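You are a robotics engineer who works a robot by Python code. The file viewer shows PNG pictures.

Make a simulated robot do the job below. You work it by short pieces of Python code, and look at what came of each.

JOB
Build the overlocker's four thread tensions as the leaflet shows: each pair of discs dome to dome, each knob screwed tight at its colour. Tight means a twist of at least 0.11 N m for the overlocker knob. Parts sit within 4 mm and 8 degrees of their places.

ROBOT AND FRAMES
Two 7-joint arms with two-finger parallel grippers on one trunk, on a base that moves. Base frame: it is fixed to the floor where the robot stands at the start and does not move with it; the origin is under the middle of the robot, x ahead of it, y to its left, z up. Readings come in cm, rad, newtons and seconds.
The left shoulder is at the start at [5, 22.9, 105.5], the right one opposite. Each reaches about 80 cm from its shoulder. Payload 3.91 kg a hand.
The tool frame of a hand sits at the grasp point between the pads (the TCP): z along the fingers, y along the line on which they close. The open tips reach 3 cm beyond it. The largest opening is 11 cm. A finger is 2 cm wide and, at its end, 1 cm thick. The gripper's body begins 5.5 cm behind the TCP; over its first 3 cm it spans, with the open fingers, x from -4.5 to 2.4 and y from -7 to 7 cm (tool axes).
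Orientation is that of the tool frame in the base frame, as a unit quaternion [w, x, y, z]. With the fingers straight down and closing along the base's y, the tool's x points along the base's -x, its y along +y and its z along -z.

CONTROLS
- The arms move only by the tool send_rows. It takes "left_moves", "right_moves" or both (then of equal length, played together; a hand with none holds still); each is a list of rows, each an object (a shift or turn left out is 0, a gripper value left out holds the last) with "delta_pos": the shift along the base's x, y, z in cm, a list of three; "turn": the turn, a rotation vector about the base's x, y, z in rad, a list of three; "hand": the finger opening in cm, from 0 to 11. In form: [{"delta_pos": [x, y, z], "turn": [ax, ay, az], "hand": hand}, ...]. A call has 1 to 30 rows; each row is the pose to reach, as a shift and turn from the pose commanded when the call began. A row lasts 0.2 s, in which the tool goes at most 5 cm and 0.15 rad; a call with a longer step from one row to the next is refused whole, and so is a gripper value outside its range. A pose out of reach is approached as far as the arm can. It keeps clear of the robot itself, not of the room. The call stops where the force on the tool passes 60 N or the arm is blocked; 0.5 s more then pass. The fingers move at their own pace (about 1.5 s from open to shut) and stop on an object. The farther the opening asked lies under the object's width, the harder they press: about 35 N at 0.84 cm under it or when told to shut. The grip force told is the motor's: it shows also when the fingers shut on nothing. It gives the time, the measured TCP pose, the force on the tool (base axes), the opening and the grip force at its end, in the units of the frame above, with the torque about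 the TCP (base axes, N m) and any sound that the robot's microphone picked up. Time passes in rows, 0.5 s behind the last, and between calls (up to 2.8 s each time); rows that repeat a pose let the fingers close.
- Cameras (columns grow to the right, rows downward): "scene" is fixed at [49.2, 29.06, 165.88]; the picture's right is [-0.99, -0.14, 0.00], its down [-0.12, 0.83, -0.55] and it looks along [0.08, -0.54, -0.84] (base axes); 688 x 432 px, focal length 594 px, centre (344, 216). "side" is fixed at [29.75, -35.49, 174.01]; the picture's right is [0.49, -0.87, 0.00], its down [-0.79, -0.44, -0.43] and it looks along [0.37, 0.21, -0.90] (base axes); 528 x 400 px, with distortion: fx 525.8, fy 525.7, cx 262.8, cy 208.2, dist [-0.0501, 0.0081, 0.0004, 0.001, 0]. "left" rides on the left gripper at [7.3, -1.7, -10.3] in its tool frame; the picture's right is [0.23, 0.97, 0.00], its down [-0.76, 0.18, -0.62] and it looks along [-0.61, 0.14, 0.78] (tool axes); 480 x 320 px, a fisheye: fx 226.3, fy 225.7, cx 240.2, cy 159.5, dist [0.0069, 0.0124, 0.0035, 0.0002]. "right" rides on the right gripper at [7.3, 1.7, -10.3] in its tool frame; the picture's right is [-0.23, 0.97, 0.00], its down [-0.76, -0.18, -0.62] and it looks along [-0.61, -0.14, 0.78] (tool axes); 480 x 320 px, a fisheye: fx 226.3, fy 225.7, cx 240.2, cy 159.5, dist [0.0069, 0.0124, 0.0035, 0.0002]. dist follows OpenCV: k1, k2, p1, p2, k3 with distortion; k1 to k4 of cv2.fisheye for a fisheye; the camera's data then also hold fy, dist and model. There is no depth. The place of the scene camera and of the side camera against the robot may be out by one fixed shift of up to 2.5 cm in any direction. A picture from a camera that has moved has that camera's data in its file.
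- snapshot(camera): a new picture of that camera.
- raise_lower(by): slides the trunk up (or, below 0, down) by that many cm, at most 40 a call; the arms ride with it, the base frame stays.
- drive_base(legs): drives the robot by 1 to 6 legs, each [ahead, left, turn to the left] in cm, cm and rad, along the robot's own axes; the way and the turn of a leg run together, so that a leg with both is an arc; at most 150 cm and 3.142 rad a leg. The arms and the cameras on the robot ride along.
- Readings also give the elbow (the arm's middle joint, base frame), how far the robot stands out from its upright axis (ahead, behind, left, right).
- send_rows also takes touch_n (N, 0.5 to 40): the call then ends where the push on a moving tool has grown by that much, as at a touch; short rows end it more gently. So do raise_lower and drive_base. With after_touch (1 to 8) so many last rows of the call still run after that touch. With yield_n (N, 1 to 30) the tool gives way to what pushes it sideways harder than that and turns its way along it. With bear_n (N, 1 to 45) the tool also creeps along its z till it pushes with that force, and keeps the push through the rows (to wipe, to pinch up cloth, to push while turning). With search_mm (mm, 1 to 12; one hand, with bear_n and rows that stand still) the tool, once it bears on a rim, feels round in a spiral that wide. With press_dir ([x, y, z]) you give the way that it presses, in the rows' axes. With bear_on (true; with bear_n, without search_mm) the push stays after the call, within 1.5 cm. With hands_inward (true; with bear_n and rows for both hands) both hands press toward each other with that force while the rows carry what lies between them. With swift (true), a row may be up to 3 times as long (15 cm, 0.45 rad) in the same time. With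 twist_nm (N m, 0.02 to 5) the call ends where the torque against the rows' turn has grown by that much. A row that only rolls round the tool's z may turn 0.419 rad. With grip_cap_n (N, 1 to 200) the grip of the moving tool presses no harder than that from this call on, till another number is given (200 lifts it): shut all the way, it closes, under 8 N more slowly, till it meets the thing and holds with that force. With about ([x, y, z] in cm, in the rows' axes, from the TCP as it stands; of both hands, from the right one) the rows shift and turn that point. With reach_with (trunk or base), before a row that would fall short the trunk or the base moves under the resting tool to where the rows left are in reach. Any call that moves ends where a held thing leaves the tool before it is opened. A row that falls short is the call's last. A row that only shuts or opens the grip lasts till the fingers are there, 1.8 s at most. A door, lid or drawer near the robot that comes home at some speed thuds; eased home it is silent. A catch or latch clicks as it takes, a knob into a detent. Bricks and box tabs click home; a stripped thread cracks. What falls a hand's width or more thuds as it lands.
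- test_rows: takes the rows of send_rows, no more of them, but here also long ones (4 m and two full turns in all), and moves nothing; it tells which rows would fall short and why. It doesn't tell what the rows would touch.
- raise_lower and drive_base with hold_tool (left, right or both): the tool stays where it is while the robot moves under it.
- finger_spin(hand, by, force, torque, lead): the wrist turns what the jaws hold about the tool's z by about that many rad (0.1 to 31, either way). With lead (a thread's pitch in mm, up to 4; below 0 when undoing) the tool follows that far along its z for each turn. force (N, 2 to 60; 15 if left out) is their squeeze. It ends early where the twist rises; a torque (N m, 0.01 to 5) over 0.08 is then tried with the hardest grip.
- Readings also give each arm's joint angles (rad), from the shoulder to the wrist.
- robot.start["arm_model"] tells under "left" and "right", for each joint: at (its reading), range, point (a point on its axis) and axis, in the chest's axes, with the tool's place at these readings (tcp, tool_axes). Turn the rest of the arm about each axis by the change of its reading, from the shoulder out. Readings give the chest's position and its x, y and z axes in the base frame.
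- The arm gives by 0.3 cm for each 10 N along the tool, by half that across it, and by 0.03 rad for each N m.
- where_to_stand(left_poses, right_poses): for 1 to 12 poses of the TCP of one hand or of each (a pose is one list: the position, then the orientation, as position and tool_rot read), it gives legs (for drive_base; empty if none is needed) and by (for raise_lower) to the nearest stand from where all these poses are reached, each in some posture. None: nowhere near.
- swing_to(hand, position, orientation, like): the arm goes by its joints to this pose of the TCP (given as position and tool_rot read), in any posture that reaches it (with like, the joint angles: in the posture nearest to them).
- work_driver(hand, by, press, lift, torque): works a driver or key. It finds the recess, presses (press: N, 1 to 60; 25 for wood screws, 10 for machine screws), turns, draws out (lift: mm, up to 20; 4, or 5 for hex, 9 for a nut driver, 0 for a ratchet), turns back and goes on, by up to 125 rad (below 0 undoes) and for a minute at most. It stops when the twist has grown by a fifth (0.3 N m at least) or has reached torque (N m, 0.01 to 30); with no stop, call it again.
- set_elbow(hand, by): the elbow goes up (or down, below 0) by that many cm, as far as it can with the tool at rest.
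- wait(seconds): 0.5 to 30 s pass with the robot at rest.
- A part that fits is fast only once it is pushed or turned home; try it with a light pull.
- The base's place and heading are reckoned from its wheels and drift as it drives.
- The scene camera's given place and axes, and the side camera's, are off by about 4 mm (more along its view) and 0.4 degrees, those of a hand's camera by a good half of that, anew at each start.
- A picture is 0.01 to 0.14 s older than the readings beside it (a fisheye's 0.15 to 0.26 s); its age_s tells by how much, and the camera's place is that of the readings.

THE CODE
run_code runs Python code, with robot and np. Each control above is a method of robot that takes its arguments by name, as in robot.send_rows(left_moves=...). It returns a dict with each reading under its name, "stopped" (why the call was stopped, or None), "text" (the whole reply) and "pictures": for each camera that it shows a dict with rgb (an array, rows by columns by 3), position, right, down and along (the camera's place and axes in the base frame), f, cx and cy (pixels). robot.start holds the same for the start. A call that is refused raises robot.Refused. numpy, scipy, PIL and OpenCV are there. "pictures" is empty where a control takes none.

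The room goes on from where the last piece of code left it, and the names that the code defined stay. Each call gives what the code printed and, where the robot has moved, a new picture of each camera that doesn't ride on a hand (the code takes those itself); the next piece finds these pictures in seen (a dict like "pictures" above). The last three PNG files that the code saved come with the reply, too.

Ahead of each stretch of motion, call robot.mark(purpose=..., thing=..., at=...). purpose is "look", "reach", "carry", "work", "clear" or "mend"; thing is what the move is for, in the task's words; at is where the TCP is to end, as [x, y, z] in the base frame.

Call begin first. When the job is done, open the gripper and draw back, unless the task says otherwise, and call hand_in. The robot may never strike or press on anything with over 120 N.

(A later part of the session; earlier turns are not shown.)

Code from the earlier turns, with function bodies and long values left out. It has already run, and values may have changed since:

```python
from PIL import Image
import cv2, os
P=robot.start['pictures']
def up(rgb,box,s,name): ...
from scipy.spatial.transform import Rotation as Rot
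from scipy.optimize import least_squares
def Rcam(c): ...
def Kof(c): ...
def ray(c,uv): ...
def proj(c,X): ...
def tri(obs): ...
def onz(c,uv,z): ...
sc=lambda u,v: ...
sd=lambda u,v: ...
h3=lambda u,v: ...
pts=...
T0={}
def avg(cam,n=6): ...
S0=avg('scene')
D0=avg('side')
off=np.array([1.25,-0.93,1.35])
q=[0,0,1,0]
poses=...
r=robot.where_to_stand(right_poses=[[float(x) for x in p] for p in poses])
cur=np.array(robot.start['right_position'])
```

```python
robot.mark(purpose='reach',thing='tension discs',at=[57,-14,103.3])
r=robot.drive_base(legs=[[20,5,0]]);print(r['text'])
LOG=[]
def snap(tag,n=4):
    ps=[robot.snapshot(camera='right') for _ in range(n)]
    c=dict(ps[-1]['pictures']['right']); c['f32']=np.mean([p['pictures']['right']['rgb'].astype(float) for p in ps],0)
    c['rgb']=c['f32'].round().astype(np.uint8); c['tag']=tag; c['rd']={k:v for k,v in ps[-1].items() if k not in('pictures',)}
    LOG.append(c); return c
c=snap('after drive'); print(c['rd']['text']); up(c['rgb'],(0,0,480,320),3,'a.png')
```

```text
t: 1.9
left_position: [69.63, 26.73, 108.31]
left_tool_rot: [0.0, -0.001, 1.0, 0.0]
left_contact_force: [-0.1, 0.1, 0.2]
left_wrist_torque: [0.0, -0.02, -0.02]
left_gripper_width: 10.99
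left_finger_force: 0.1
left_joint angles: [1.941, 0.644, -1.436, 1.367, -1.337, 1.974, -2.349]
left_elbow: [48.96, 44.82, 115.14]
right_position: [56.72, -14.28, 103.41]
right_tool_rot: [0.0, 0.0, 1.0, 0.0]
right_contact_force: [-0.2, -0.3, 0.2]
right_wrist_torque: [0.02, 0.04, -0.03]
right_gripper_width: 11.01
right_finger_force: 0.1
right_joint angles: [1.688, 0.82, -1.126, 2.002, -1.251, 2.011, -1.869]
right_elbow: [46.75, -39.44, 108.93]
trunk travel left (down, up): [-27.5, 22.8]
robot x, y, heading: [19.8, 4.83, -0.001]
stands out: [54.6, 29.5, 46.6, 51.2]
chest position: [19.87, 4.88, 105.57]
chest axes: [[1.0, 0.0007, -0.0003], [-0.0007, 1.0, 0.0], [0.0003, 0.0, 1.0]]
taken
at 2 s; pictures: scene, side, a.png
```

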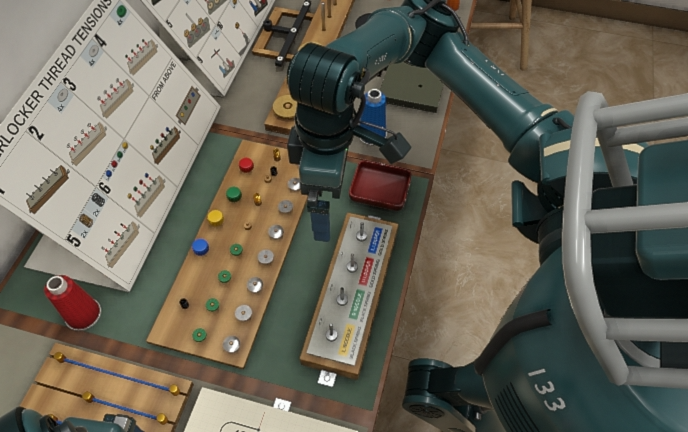

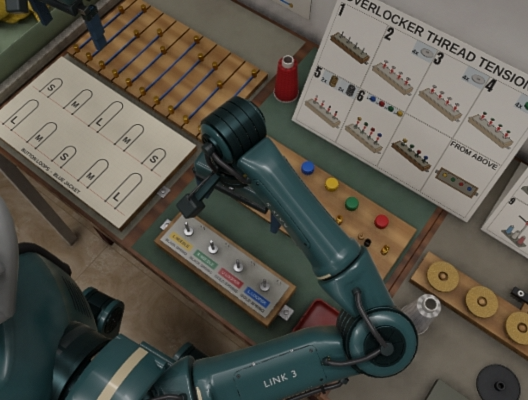

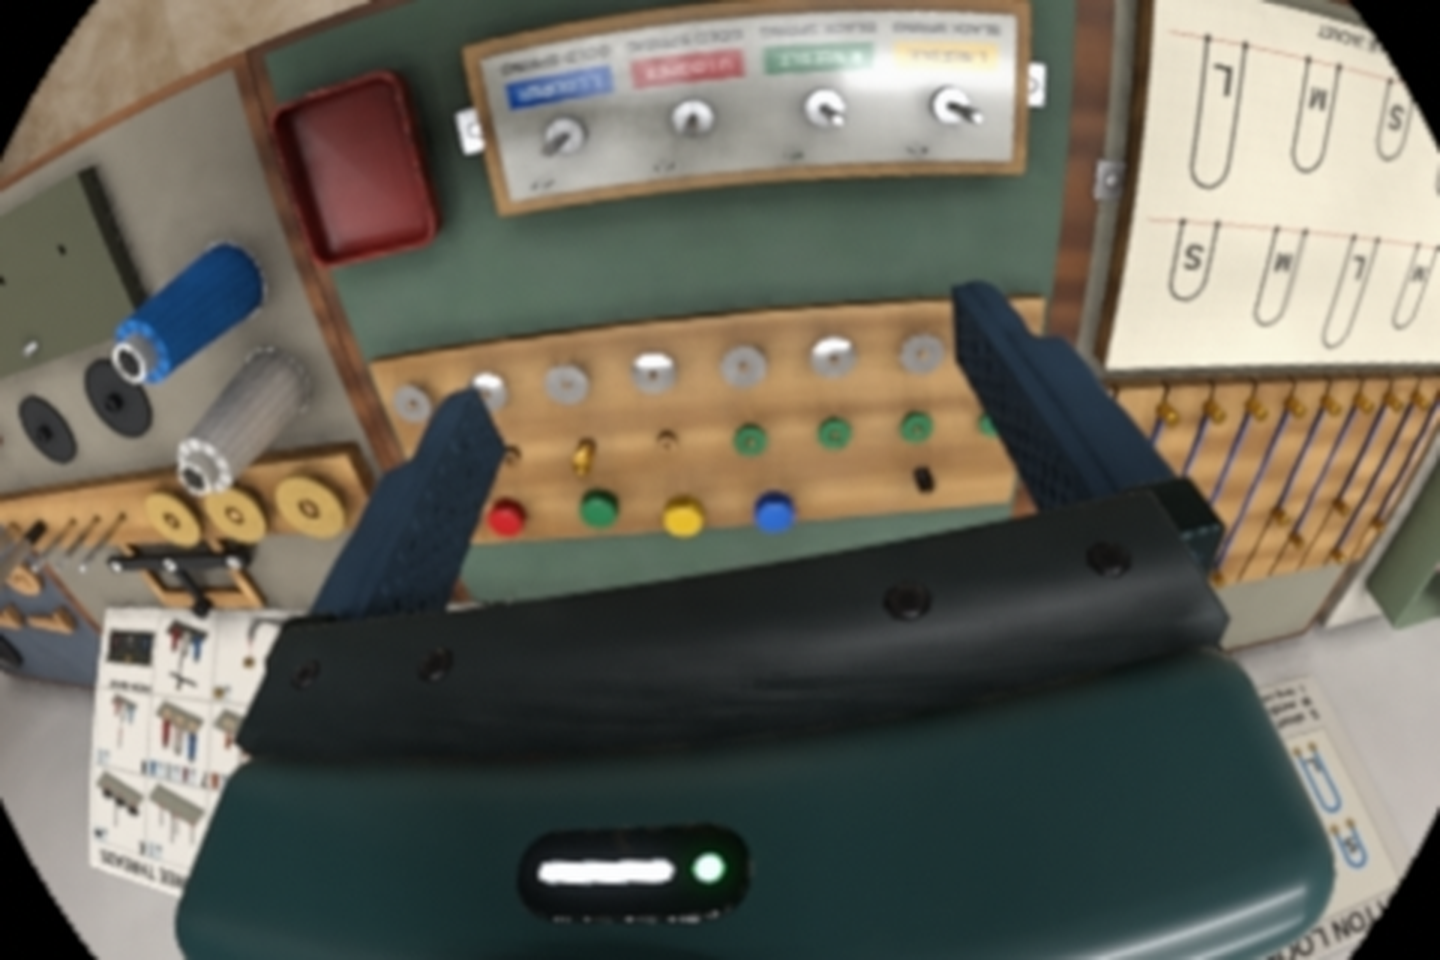

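```python
def Rq(q): return Rot.from_quat([q[1],q[2],q[3],q[0]]).as_matrix()
def toolcam(c):
    R=Rq(c['rd']['right_tool_rot']);p=np.array(c['rd']['right_position']);t=dict(c)
    t['position']=R.T@(c['position']-p)
    for k in('right','down','along'): t[k]=R.T@c[k]
    return t
tc=toolcam(c);print({k:tc[k] for k in('position','right','down','along')}); print(c['rd'])
for uv,y in [((953,287),5.5),((957,360),5.5),((478,390),-5.5),((503,445),-5.5),((1040,512),5.5),((1100,497),5.5)]:
    o,d=ray(tc,h3(*uv));print(uv,(o+d*(y-o[1])/d[1]).round(2))
obs={'pB':(564,135),'pR':(692,118),'pG':(824,107),'pY':(951,104),'d7':(412,403),'d5':(566,385),'d3':(743,366),'d1':(922,353),'f3':(750,439),'f2':(834,434),'f1':(916,427),'kR':(506,519),'kG':(599,510),'kY':(684,519),'kB':(774,513)}
for k,uv in obs.items():
    X=onz(c,h3(*uv),T0[k][2]-1.35);print(k,X.round(2),(T0[k]-X).round(2))
up(c['rgb'],(130,100,330,190),7,'a.png')
up(c['rgb'],(150,0,350,80),7,'b.png')
```

```text
Traceback (most recent call last):
  File "code7", line 8, in <module>
    tc=toolcam(c);print({k:tc[k] for k in('position','right','down','along')}); print(c['rd'])
  File "code7", line 4, in toolcam
    R=Rq(c['rd']['right_tool_rot']);p=np.array(c['rd']['right_position']);t=dict(c)
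         ~~~~~~~^^^^^^^^^^^^^^^^^^
KeyError: 'right_tool_rot'
at 2 s; pictures: none, as the robot has not moved
```

```python
print(c['rd'])
LAST=r
c['rd']={k:v for k,v in r.items() if k!='pictures'}
def snap(tag,n=4):
    ps=[robot.snapshot(camera='right') for _ in range(n)]
    c=dict(ps[-1]['pictures']['right']); c['f32']=np.mean([p['pictures']['right']['rgb'].astype(float) for p in ps],0)
    c['rgb']=c['f32'].round().astype(np.uint8); c['tag']=tag; c['rd']={k:v for k,v in LAST.items() if k not in('pictures',)}
    print('cam pos spread',np.ptp([p['pictures']['right']['position'] for p in ps],axis=0))
    LOG.append(c); return c
tc=toolcam(c);print({k:tc[k] for k in('position','right','down','along')}); print({k:c[k] for k in('position','right','down','along')})
for uv,y in [((953,287),5.5),((957,360),5.5),((478,390),-5.5),((503,445),-5.5),((1040,512),5.5),((1100,497),5.5)]:
    o,d=ray(tc,h3(*uv));print(uv,(o+d*(y-o[1])/d[1]).round(2))
obs={'pB':(564,135),'pR':(692,118),'pG':(824,107),'pY':(951,104),'d7':(412,403),'d5':(566,385),'d3':(743,366),'d1':(922,353),'f3':(750,439),'f2':(834,434),'f1':(916,427),'kR':(506,519),'kG':(599,510),'kY':(684,519),'kB':(774,513)}
for k,uv in obs.items():
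    X=onz(c,h3(*uv),T0[k][2]-1.35);print(k,X.round(2),(T0[k]-X).round(2))
up(c['rgb'],(130,100,330,190),7,'a.png')
up(c['rgb'],(150,0,350,80),7,'b.png')
```

```text
{'stopped': None, 'text': 'taken', 'taken': ''}
{'position': array([  7.18,   1.67, -10.27]), 'right': array([-2.266e-01,  9.740e-01,  5.000e-04]), 'down': array([-0.7623, -0.1771, -0.6226]), 'along': array([-0.6064, -0.1414,  0.7825])}
{'position': array([ 49.54, -12.61, 113.68]), 'right': array([ 2.266e-01,  9.740e-01, -5.000e-04]), 'down': array([ 0.7623, -0.1771,  0.6226]), 'along': array([ 0.6064, -0.1414, -0.7825])}
(953, 287) [0.62 5.5  3.7 ]
(957, 360) [-1.33  5.5   3.72]
(478, 390) [ 1.05 -5.5   2.59]
(503, 445) [-0.49 -5.5   2.51]
(1040, 512) [-1.34  5.5  -1.84]
(1100, 497) [ 0.75  5.5  -3.86]
pB [ 52.84 -21.08  80.94] [ 0.99 -0.79  1.35]
pR [ 53.67 -15.01  80.99] [ 0.93 -0.86  1.35]
pG [54.42 -8.93 80.99] [ 0.95 -1.02  1.35]
pY [55.14 -2.87 81.08] [ 1.   -1.14  1.35]
d7 [ 65.58 -36.57  79.36] [ 0.88 -0.69  1.35]
d5 [ 66.97 -26.19  79.41] [ 0.79 -0.79  1.35]
d3 [ 68.19 -15.73  79.44] [ 0.86 -0.96  1.35]
d1 [69.51 -5.34 79.4 ] [ 0.9  -1.09  1.35]
f3 [ 73.31 -16.39  79.44] [ 0.94 -0.98  1.35]
f2 [ 74.04 -11.25  79.5 ] [ 0.82 -0.98  1.35]
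f1 [74.64 -6.08 79.5 ] [ 0.9  -1.02  1.35]
kR [ 75.74 -34.08  79.85] [ 0.89 -0.84  1.35]
kG [ 76.37 -27.3   79.88] [ 0.9  -0.93  1.35]
kY [ 78.34 -21.93  79.96] [ 0.8  -1.01  1.35]
kB [ 79.28 -16.    79.84] [ 0.9  -0.98  1.35]
at 2 s; pictures: a.png, b.png
```

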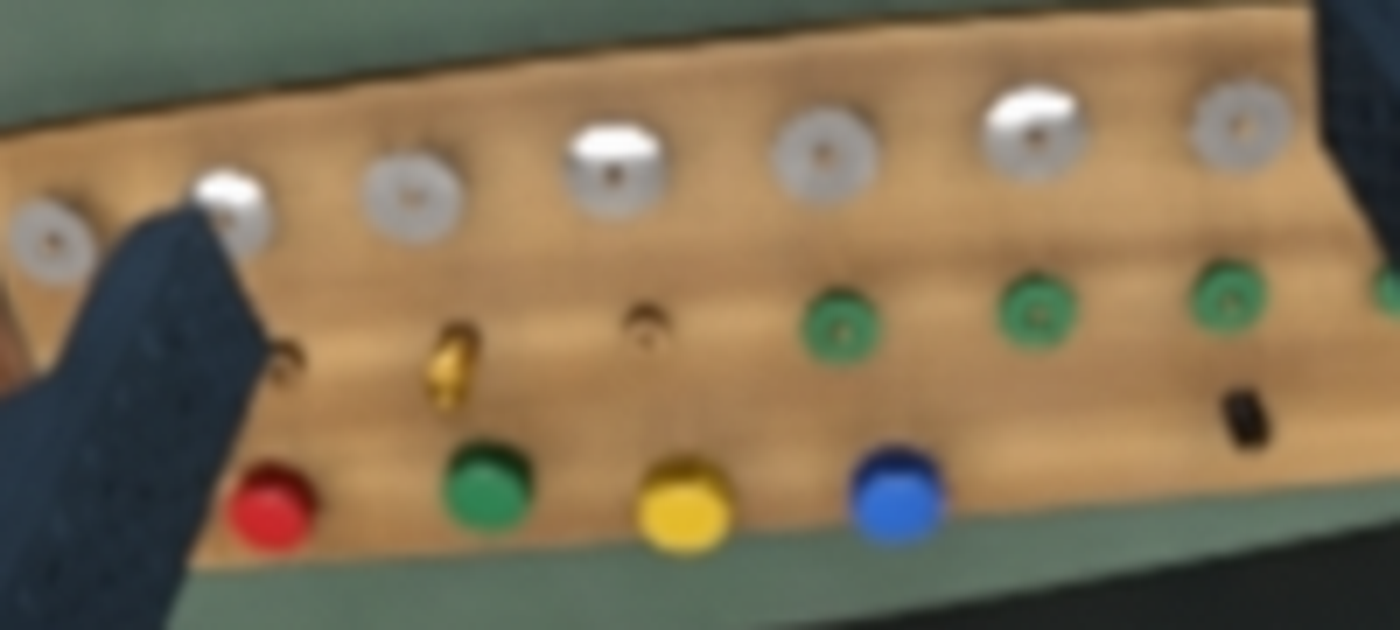

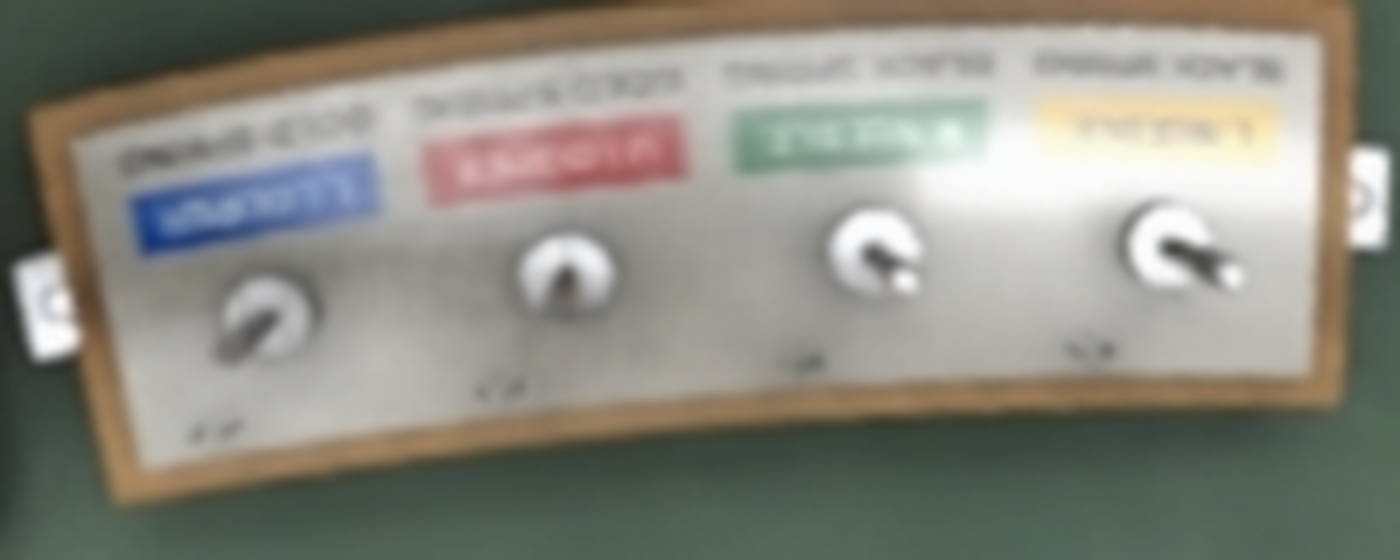

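```python
from scipy.interpolate import CubicSpline, PchipInterpolator
CMD=np.array([56.78,-14.3,103.38]); YAW=0.0
def brief(r):
    print('t',r['t'],'stop',r['stopped'],'p',r['right_position'],'q',r['right_tool_rot'],'F',r['right_contact_force'],'T',r['right_wrist_torque'],'w',r['right_gripper_width'],'g',r['right_finger_force'],'j',r['right_joint angles'],'chest',r['chest position'][2])
    extra=[l for l in r['text'].split('\n') if not l.startswith(('t:','left_','right_position','right_tool_rot','right_contact_force:','right_wrist_torque','right_gripper_width','right_finger_force','right_joint','right_elbow','trunk travel','robot x','stands out','chest '))]
    if extra: print('   ',extra)
def path(pts,v=3.2,nmin=3,rad=2.5):
    # polyline with rounded corners, eased at both ends
    pts=[np.array(p,float) for p in pts]; Q=[pts[0]]
    for a,b,c_ in zip(pts[:-2],pts[1:-1],pts[2:]):
        r1=min(rad,np.linalg.norm(b-a)/2);r2=min(rad,np.linalg.norm(c_-b)/2)
        p0=b+(a-b)/np.linalg.norm(a-b)*r1;p2=b+(c_-b)/np.linalg.norm(c_-b)*r2
        for t in np.linspace(0,1,12): Q.append((1-t)**2*p0+2*t*(1-t)*b+t*t*p2)
    Q.append(pts[-1]);Q=np.array(Q);s=np.r_[0,np.cumsum(np.linalg.norm(np.diff(Q,axis=0),axis=1)+1e-9)]
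    n=max(nmin,int(np.ceil(s[-1]*1.5/v)));t=np.arange(1,n+1)/n;u=(3*t**2-2*t**3)*s[-1]
    return np.array([np.interp(u,s,Q[:,i]) for i in range(3)]).T
def send(W,hand=None,dyaw=0.0,show=True,**kw):
    global CMD,LAST,YAW
    rows=[];n=len(W)
    for i,w in enumerate(W):
        row={'delta_pos':[float(x) for x in (w-CMD)]}
        if dyaw: t=(i+1)/n; row['turn']=[0,0,float(dyaw*(3*t*t-2*t**3))]
        h=hand[i] if isinstance(hand,(list,tuple)) else hand
        if h is not None: row['hand']=float(h)
        rows.append(row)
    r=robot.send_rows(right_moves=rows,**kw);LAST=r
    if r['stopped']: CMD=np.array(r['right_position'],float)
    else: CMD=np.array(W[-1],float); YAW+=dyaw
    if show: brief(r); print('   cmd',CMD.round(2),'err',(np.array(r['right_position'])-CMD).round(2))
    return r
def go(*pts,v=3.2,nmin=3,rad=2.5,**kw): return send(path([CMD]+list(pts),v,nmin,rad),**kw)
robot.mark(purpose='reach',thing='lower disc (dome up)',at=[70.0,-0.4,82.3])
go([69.6,-0.5,87.0],hand=4.2,v=4)
c=snap('over d0');up(c['rgb'],(0,0,480,320),3,'a.png');up(c['rgb'],(180,70,300,170),10,'b.png')
```

```text
t 4.9 stop None p [69.46, -0.43, 86.82] q [-0.001, -0.001, 1.0, -0.001] F [0.1, 0.5, 0.2] T [-0.03, -0.02, 0.0] w 4.26 g 0.0 j [1.576, 0.344, -1.559, 1.463, -1.567, 1.588, -2.023] chest 105.26
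    ["right joints allow a turn about the tool's z of: [5.061, -0.873]"]
   cmd [69.6 -0.5 87. ] err [-0.14  0.07 -0.18]
cam pos spread [0. 0. 0.]
at 5 s; pictures: scene, side, a.png, b.png
```

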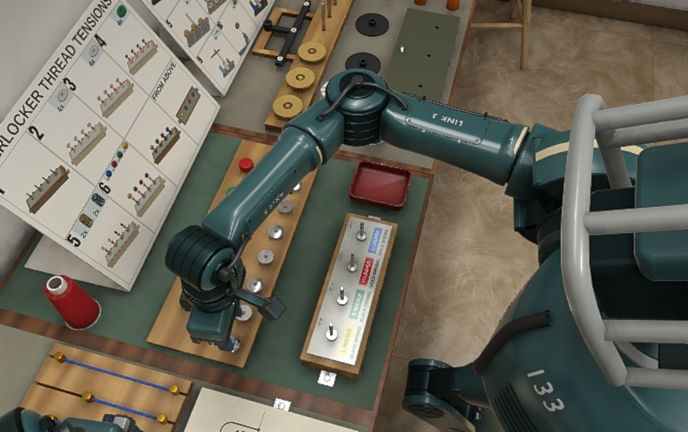

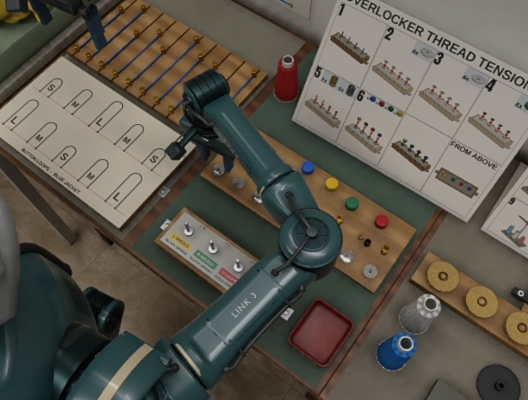

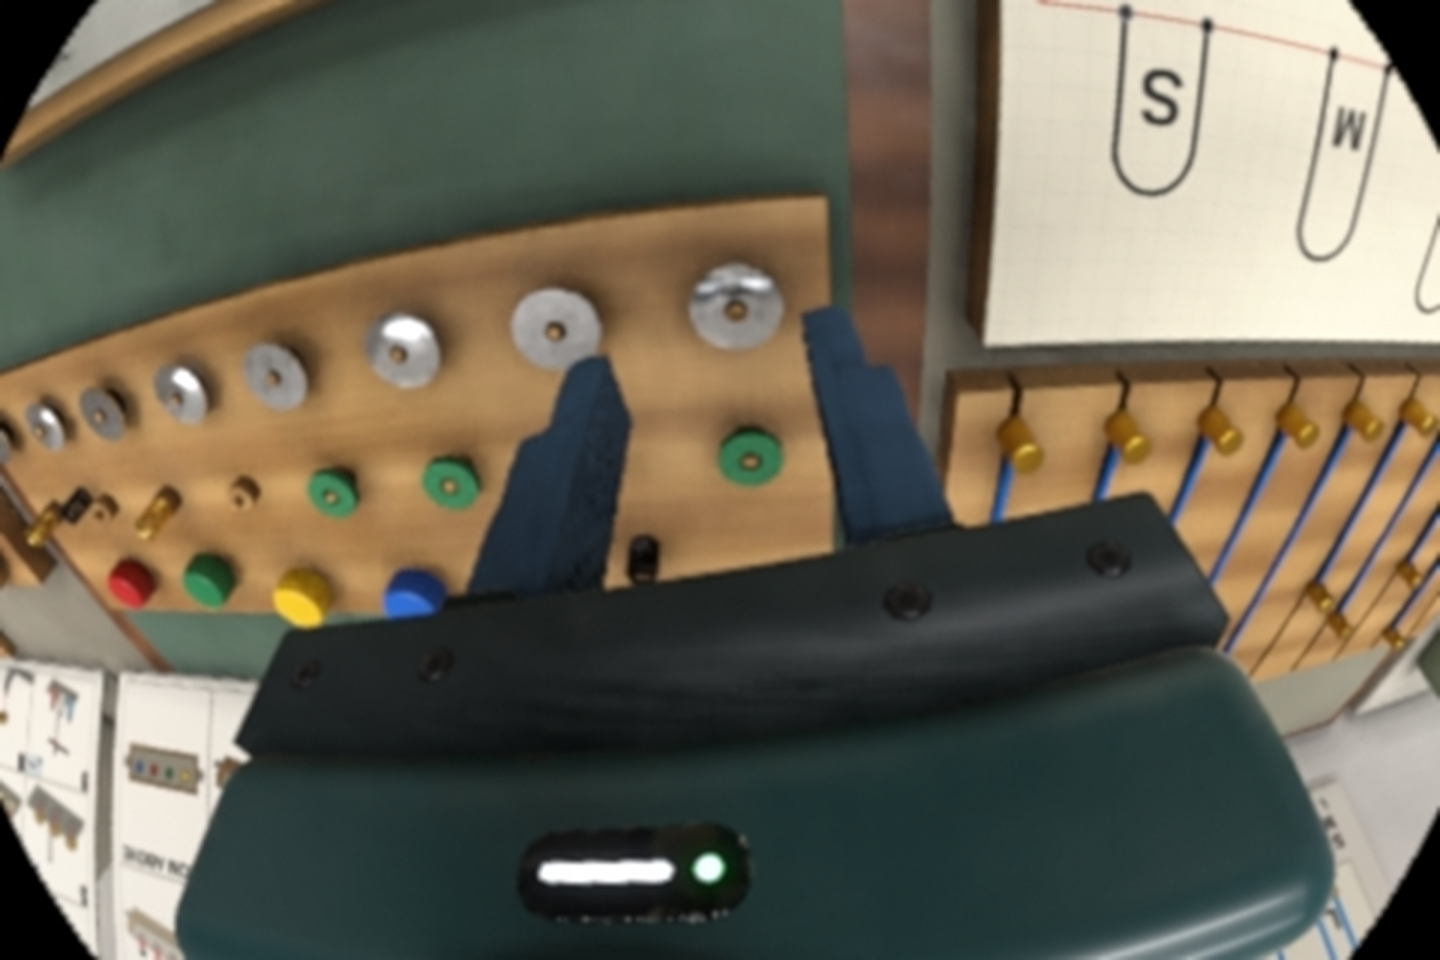

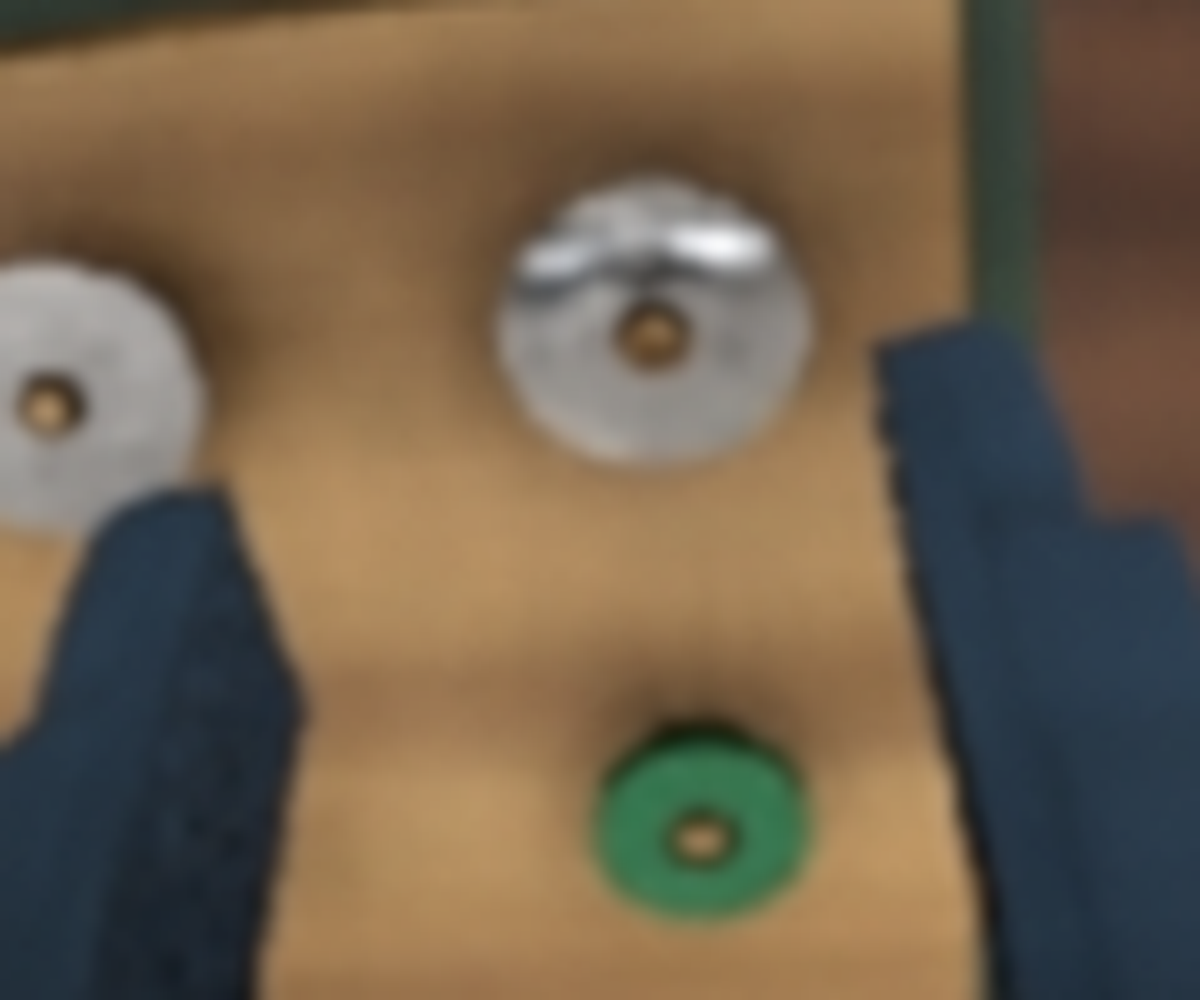

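```python
from scipy.ndimage import map_coordinates, gaussian_filter, gaussian_filter1d
def img(c): return c['f32'] if 'f32' in c else c['rgb'].astype(float)
def samp(c,X):
    uv=proj(c,X.reshape(-1,3));I=img(c)
    return np.stack([map_coordinates(I[...,k],[uv[:,1],uv[:,0]],order=3,mode='nearest') for k in range(3)],-1).reshape(X.shape[:-1]+(3,))
def rect(c,X0,half=2.5,n=300):
    g=np.linspace(-half,half,n);A,B=np.meshgrid(g,g,indexing='ij')   # rows: +x down, cols: +y right
    return samp(c,np.stack([X0[0]+A,X0[1]+B,np.full_like(A,X0[2])],-1))
def circ(c,X0,r0,win=0.35,chroma=True,fixr=False,it=3,angs=None):
    X=np.array(X0,float);r=r0
    for k in range(it):
        th=np.linspace(0,2*np.pi,72,endpoint=False) if angs is None else np.radians(angs)
        rr=np.linspace(r-win,r+win,57)
        G=np.stack([X[0]+np.outer(np.cos(th),rr),X[1]+np.outer(np.sin(th),rr),np.full((len(th),len(rr)),X[2])],-1)
        V=samp(c,G)
        if chroma: V=V-V.mean(-1,keepdims=True)
        g=np.linalg.norm(gaussian_filter1d(V,3,axis=1,order=1,mode='nearest'),axis=-1);j=g.argmax(1);ok=(j>2)&(j<len(rr)-3)
        E=np.c_[X[0]+np.cos(th)*rr[j],X[1]+np.sin(th)*rr[j]][ok]
        f=lambda p:np.hypot(E[:,0]-p[0],E[:,1]-p[1])-(r0 if fixr else p[2])
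        s=least_squares(f,[X[0],X[1],r],loss='cauchy',f_scale=0.04);X[:2]=s.x[:2];r=r0 if fixr else s.x[2]
    return X,r,float(np.median(abs(s.fun))),E
RAD={'d':1.38,'f':1.03,'k':1.45}
views={'scene':P['scene'],'side':P['side'],'h0':LOG[0],'h1':LOG[1]}
off=np.array([0.95,-0.95,0.8])
OBS=[];tiles=[]
for vn,cv in views.items():
    row=[]
    for k in ['d0','d1','d2','d3','d4','d5','d6','d7','f0','f1','f2','f3','kB','kY','kG','kR']:
        X0=T0[k]-(off if vn[0]=='h' else 0)
        if k[0]=='k':X0=X0-[0,0,0.3]
        if vn=='scene': X0=onz(cv,sc(*pts[k][0]),X0[2])
        if vn=='side': X0=onz(cv,sd(*pts[k][1]),X0[2])
        try: X,rr,e,E=circ(cv,X0,RAD[k[0]],win=0.45)
        except Exception as ex: X,rr,e,E=X0,0,9,np.zeros((0,2))
        t=np.clip(rect(cv,X0,2.2,110),0,255).astype(np.uint8).copy()
        cv2.circle(t,(int((X[1]-X0[1]+2.2)/4.4*109*16),int((X[0]-X0[0]+2.2)/4.4*109*16)),int(rr/4.4*109*16),(255,0,255),1,cv2.LINE_AA,4)
        row.append(t);OBS.append((vn,k,proj(cv,X)[0],rr,e));print(vn,k,X.round(2),round(rr,2),round(e,3))
    tiles.append(np.hstack(row))
Image.fromarray(np.vstack(tiles)).save('a.png')
```

```text
scene d0 [70.6  -1.11 80.52] 1.31 0.019
scene d1 [69.93 -6.24 80.75] 1.33 0.016
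scene d2 [ 69.33 -11.4   80.4 ] 1.3 0.032
scene d3 [ 68.6  -16.44  80.79] 1.32 0.016
scene d4 [ 68.01 -21.66  80.39] 1.32 0.032
scene d5 [ 67.29 -26.75  80.76] 1.3 0.017
scene d6 [ 66.67 -31.97  80.36] 1.31 0.045
scene d7 [ 65.98 -36.98  80.71] 1.3 0.017
scene f0 [75.67 -1.74 80.86] 1.02 0.016
scene f1 [75.01 -6.85 80.85] 1.04 0.032
scene f2 [ 74.38 -11.97  80.85] 1.03 0.017
scene f3 [ 73.71 -17.13  80.79] 1.03 0.019
scene kB [ 79.81 -16.93  80.89] 1.32 0.033
scene kY [ 78.8  -22.88  81.01] 1.25 0.033
scene kG [ 76.91 -28.22  80.93] 1.23 0.02
scene kR [ 76.25 -34.99  80.9 ] 1.21 0.028
side d0 [71.59 -1.37 80.52] 1.32 0.033
side d1 [70.91 -6.5  80.75] 1.31 0.016
side d2 [ 70.3  -11.63  80.4 ] 1.32 0.017
side d3 [ 69.53 -16.79  80.79] 1.3 0.024
side d4 [ 68.95 -21.92  80.39] 1.31 0.031
side d5 [ 68.22 -27.09  80.76] 1.31 0.017
side d6 [ 67.61 -32.27  80.36] 1.32 0.019
side d7 [ 66.92 -37.41  80.71] 1.33 0.017
side f0 [76.68 -2.03 80.86] 1.05 0.017
side f1 [76.03 -7.17 80.85] 1.05 0.019
side f2 [ 75.36 -12.32  80.85] 1.04 0.018
side f3 [ 74.75 -17.45  80.79] 1.05 0.017
side kB [ 80.9  -17.02  80.89] 1.33 0.044
side kY [ 79.89 -22.98  81.01] 1.3 0.031
side kG [ 77.88 -28.41  80.93] 1.35 0.064
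side kR [ 77.32 -35.08  80.9 ] 1.3 0.017
h0 d0 [69.86 -0.13 79.72] 1.72 0.18
h0 d1 [69.29 -5.44 79.95] 1.3 0.016
h0 d2 [ 68.7  -10.54  79.6 ] 1.33 0.018
h0 d3 [ 67.97 -15.65  79.99] 1.31 0.016
h0 d4 [ 67.43 -20.84  79.59] 1.32 0.033
h0 d5 [ 66.69 -25.92  79.96] 1.32 0.016
h0 d6 [ 66.12 -31.14  79.56] 1.29 0.072
h0 d7 [ 65.45 -36.17  79.91] 1.37 0.029
h0 f0 [74.94 -1.01 80.06] 1.04 0.032
h0 f1 [74.36 -6.13 80.05] 1.02 0.031
h0 f2 [ 73.69 -11.22  80.05] 1.03 0.032
h0 f3 [ 73.13 -16.35  79.99] 1.02 0.042
h0 kB [ 79.39 -15.98  80.09] 1.33 0.052
h0 kY [ 78.36 -21.98  80.21] 1.24 0.031
h0 kG [ 76.37 -27.32  80.13] 1.27 0.055
h0 kR [ 75.88 -34.24  80.1 ] 1.27 0.063
h1 d0 [69.87 -0.24 79.72] 1.31 0.013
h1 d1 [69.19 -5.33 79.95] 1.32 0.016
h1 d2 [ 68.61 -10.55  79.6 ] 1.33 0.017
h1 d3 [ 67.88 -15.54  79.99] 1.3 0.016
h1 d4 [ 67.28 -20.92  79.59] 1.3 0.017
h1 d5 [ 66.58 -25.82  79.96] 1.26 0.018
h1 d6 [ 65.95 -31.4   79.56] 1.3 0.034
h1 d7 [ 64.83 -36.44  79.91] 1.7 0.085
h1 f0 [74.84 -0.89 80.06] 1.04 0.019
h1 f1 [74.79 -6.11 80.05] 0.96 0.107
h1 f2 [ 73.55 -11.02  80.05] 1.08 0.039
h1 f3 [ 72.96 -16.17  79.99] 1.08 0.062
h1 kB [ 78.82 -16.34  80.09] 0.9 0.103
h1 kY [ 78.25 -22.23  80.21] 1.28 0.034
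h1 kG [ 76.35 -27.78  80.13] 1.17 0.046
h1 kR [ 75.82 -34.76  80.1 ] 1.22 0.036
at 5 s; pictures: a.png
```

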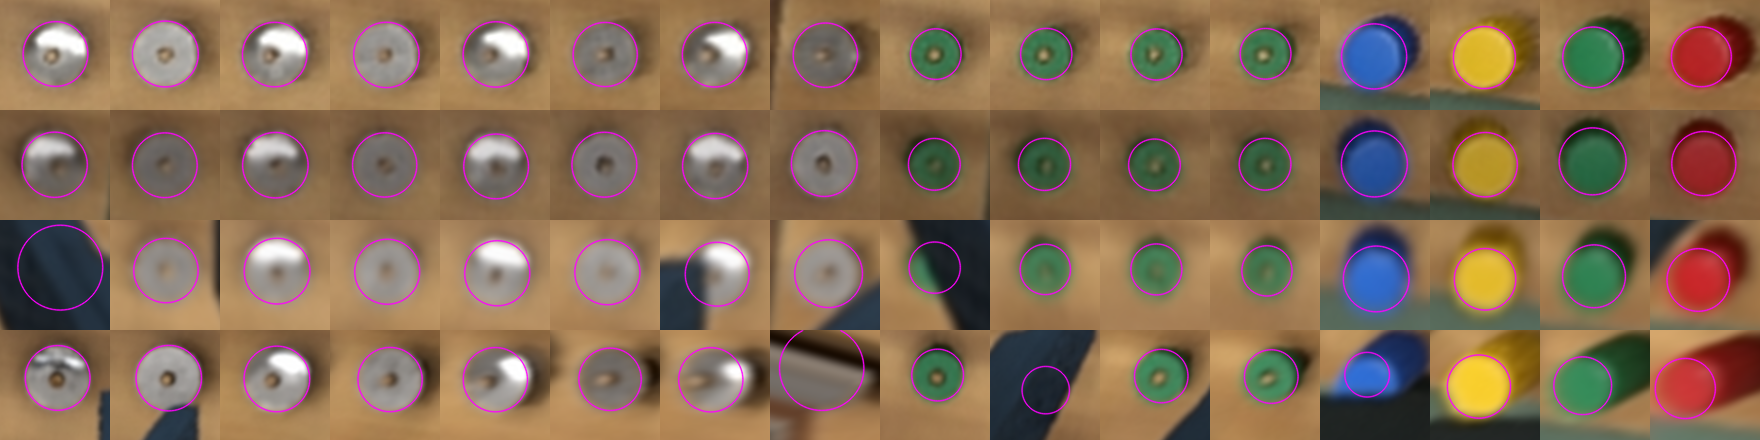

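```python
RAD={'d':1.31,'f':1.03,'k':1.3}
bad={('h0','d0'),('h0','f0'),('h0','d6'),('h0','d7'),('h1','d7'),('h1','f1'),('h1','d6'),('h1','f3'),('h1','f2')}
BO=[(v,k,uv,0.2) for v,k,uv,rr,e in OBS if (v,k) not in bad and k[0]!='k']
for k in ['pY','pG','pR','pB']:
    BO+= [('scene',k,np.array(sc(*pts[k][0])),0.4),('side',k,np.array(sd(*pts[k][1])),0.4)]
for k,uv in dict(pB=(268,316),pR=(567,277),pG=(876,251),pY=(1168,246)).items(): BO.append(('h0',k,np.array([150+uv[0]/7-.5,uv[1]/7-.5]),0.5))
for k in ['bd0','bd1','bd2','bd3','pl0','pl1','pl2','pl3']:
    BO+= [('scene',k,np.array(sc(*pts[k][0])),0.6),('side',k,np.array(sd(*pts[k][1])),0.6)]
for k,uv in dict(pl0=(1313,373),pl1=(1323,40),pl2=(72,141),pl3=(143,470)).items(): BO.append(('h0',k,np.array([150+uv[0]/7-.5,uv[1]/7-.5]),0.6))
BO.append(('h1','bd1',np.array([180+96.5-.5-0.3,195/3-.5]),0.7))
FING=[(11.01,1,1,h3(953,287)),(11.01,1,-1,h3(957,360)),(11.01,-1,1,h3(478,390)),(11.01,-1,-1,h3(503,445)),
      (4.24,1,1,(267.0,104.0)),(4.24,-1,1,(201.7,118.2)),(4.24,-1,-1,(210,140.5))]
# nominal mount in the tool frame
NP=np.array([7.26,1.68,-10.26]); 
NR=Rcam(dict(right=[-0.2268,0.9739,0],down=[-0.7618,-0.1774,-0.623],along=[-0.6068,-0.1413,0.7822]))
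print([ (toolcam(x)['position'].round(2),Rot.from_matrix(Rcam(toolcam(x))@NR.T).as_rotvec().round(4)) for x in LOG])
def withpose(c,pos,R):
    d=dict(c);d['position']=pos;d['right'],d['down'],d['along']=R;return d
def toolpose(c):
    # tool pose from the picture's own camera data
    Rt=Rcam(c).T@NR; return np.array(c['position'])-Rt@NP,Rt
def tcam(m): return withpose(LOG[0],NP+m[:3],NR@Rot.from_rotvec(m[3:6]).as_matrix().T)
def fixcam(c,m,n=np.zeros(6)):
    p,Rt=toolpose(c)
    if c.get('rd'): p=(p+np.array(c['rd']['right_position']))/2
    Rt=Rot.from_rotvec(n[3:]).as_matrix()@Rt;p=p+n[:3];t=tcam(m)
    d=withpose(c,p+Rt@t['position'],Rcam(t)@Rt.T);d['tp']=p;d['tR']=Rt;return d
def BA(BO,views,init,extra=None,verbose=True):
    keys=sorted({k for _,k,_,_ in BO});hv=sorted({v for v,_,_,_ in BO if v[0]=='h'})
    def unpack(x):
        m=x[:6];fa,fz=x[6:8];C={}
        for i,v in enumerate(['scene','side']):
            e=x[8+6*i:14+6*i];C[v]=withpose(views[v],views[v]['position']+x[20:23]+e[:3],Rcam(views[v])@Rot.from_rotvec(e[3:]).as_matrix().T)
        for i,v in enumerate(hv): C[v]=fixcam(views[v],m,x[23+6*i:29+6*i])
        X=dict(zip(keys,x[23+6*len(hv):].reshape(-1,3)));return m,fa,fz,C,X
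    byv={v:[o for o in BO if o[0]==v] for v in ['scene','side']+hv}
    def res(x):
        m,fa,fz,C,X=unpack(x);R=[]
        for v,os_ in byv.items():
            R.append(((proj(C[v],[X[o[1]] for o in os_])-np.array([o[2] for o in os_]))/np.array([o[3] for o in os_])[:,None]).ravel())
        t=tcam(m);R.append(((proj(t,[[sx*fa,sy*w/2,fz] for w,sy,sx,_ in FING])-np.array([f[3] for f in FING]))/0.5).ravel())
        R+= [m[:3]/0.2,m[3:]/0.004,[(fa-.9)/.1,(fz-3)/.1],x[8:11]/.4,x[11:14]/.006,x[14:17]/.4,x[17:20]/.006,x[20:23]/3]
        for i in range(len(hv)): R+=[x[23+6*i:26+6*i]/.04,x[26+6*i:29+6*i]/.001]
        if extra: R.append(extra(m,C,X))
        return np.concatenate(R)
    x0=np.r_[np.zeros(6),.9,3,np.zeros(12),-off,np.zeros(6*len(hv)),np.concatenate([init[k] for k in keys])]
    s=least_squares(res,x0,loss='soft_l1',x_scale='jac');m,fa,fz,C,X=unpack(s.x)
    sd_=np.sqrt(np.diag(np.linalg.pinv(s.jac.T@s.jac)))
    if verbose:
        print('mount',m.round(4),'+-',sd_[:6].round(3),'finger',round(fa,2),round(fz,2),'shift',s.x[20:23].round(2),'rms',np.sqrt(np.mean(s.fun**2)).round(2))
        for i,k in enumerate(keys): print(k,X[k].round(2),sd_[23+6*len(hv)+3*i:][:3].round(2))
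    return m,C,X
M,C,X=BA(BO,views,{k:v-off for k,v in T0.items()})
```

```text
[(array([  7.18,   1.67, -10.27]), array([-0.0005,  0.0002,  0.0004])), (array([  7.2 ,   1.59, -10.32]), array([-0.001 ,  0.0018, -0.0022]))]
mount [-0.1756  0.185   0.0784 -0.0015  0.0017 -0.0009] +- [0.051 0.045 0.105 0.003 0.003 0.002] finger 0.89 2.98 shift [-0.33  1.3  -0.76] rms 0.51
bd0 [83.43  1.   78.31] [0.18 0.11 0.3 ]
bd1 [67.59  3.13 78.66] [0.11 0.07 0.27]
bd2 [ 62.41 -38.26  78.6 ] [0.15 0.17 0.3 ]
bd3 [ 78.02 -40.3   78.63] [0.2  0.2  0.33]
d0 [70.11 -0.   79.41] [0.09 0.05 0.17]
d1 [69.42 -5.13 79.67] [0.08 0.05 0.15]
d2 [ 68.77 -10.28  79.47] [0.08 0.06 0.14]
d3 [ 68.09 -15.4   79.74] [0.08 0.07 0.14]
d4 [ 67.43 -20.54  79.54] [0.08 0.08 0.14]
d5 [ 66.77 -25.69  79.75] [0.09 0.09 0.15]
d6 [ 66.1  -30.85  79.55] [0.1  0.11 0.18]
d7 [ 65.45 -35.96  79.8 ] [0.11 0.13 0.19]
f0 [75.21 -0.66 79.66] [0.1  0.05 0.16]
f1 [74.55 -5.8  79.7 ] [0.1  0.06 0.16]
f2 [ 73.9  -10.93  79.7 ] [0.1  0.06 0.16]
f3 [ 73.22 -16.07  79.78] [0.1  0.07 0.16]
pB [ 52.86 -20.61  81.44] [0.09 0.09 0.21]
pG [54.41 -8.68 81.42] [0.08 0.07 0.2 ]
pR [ 53.65 -14.65  81.41] [0.09 0.09 0.21]
pY [55.17 -2.75 81.43] [0.08 0.07 0.19]
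pl0 [58.43  0.3  80.86] [0.1  0.09 0.24]
pl1 [51.18  1.22 80.96] [0.09 0.09 0.23]
pl2 [ 48.08 -23.44  81.12] [0.1  0.12 0.26]
pl3 [ 55.27 -24.35  80.97] [0.11 0.12 0.26]
at 5 s; pictures: none, as the robot has not moved
```

```python
def here(c): return fixcam(c,M)['tp']
cur=C['h1']['tp'];print(cur.round(2))
CMD=cur.copy()
go([70.1,0.0,83.5],[70.1,0.0,82.05],hand=3.6,v=1.8,rad=1.0)
c=snap('at d0');views['h2']=c
cf=fixcam(c,M);print(cf['tp'].round(2))
for k in ['d0','d1','d2','d3','d4','d5','f0','f2','f3']:
    Y,rr,e,E=circ(cf,X[k],RAD[k[0]],win=0.3);print(k,Y.round(2),(Y-X[k]).round(2),round(rr,3),round(e,3))
up(c['rgb'],(0,0,480,320),3,'a.png');up(c['rgb'],(180,80,300,180),10,'b.png')
```

```text
[69.51 -0.49 86.85]
t 6.3 stop None p [70.09, -0.05, 82.16] q [-0.002, -0.001, 1.0, -0.001] F [-0.8, 0.8, 0.9] T [0.0, 0.0, -0.02] w 3.66 g 0.0 j [1.501, 0.318, -1.6, 1.414, -1.627, 1.513, -2.042] chest 105.26
    ["right joints allow a turn about the tool's z of: [5.061, -0.873]"]
   cmd [70.1   0.   82.05] err [-0.01 -0.05  0.11]
cam pos spread [0. 0. 0.]
[70.11  0.   82.12]
d0 [7.024e+01 5.000e-02 7.941e+01] [0.13 0.05 0.  ] 1.316 0.02
d1 [69.53 -5.04 79.67] [0.11 0.1  0.  ] 1.312 0.015
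d2 [ 68.89 -10.18  79.47] [0.12 0.1  0.  ] 1.297 0.012
d3 [ 68.19 -15.22  79.74] [0.11 0.18 0.  ] 1.273 0.02
d4 [ 67.55 -20.35  79.54] [0.12 0.19 0.  ] 1.262 0.027
d5 [ 66.84 -25.38  79.75] [0.07 0.31 0.  ] 1.316 0.056
f0 [75.06 -0.53 79.66] [-0.15  0.13  0.  ] 0.961 0.065
f2 [ 73.97 -10.8   79.7 ] [0.07 0.13 0.  ] 1.081 0.048
f3 [ 73.28 -15.83  79.78] [0.06 0.24 0.  ] 1.042 0.058
at 6 s; pictures: scene, side, a.png, b.png
```

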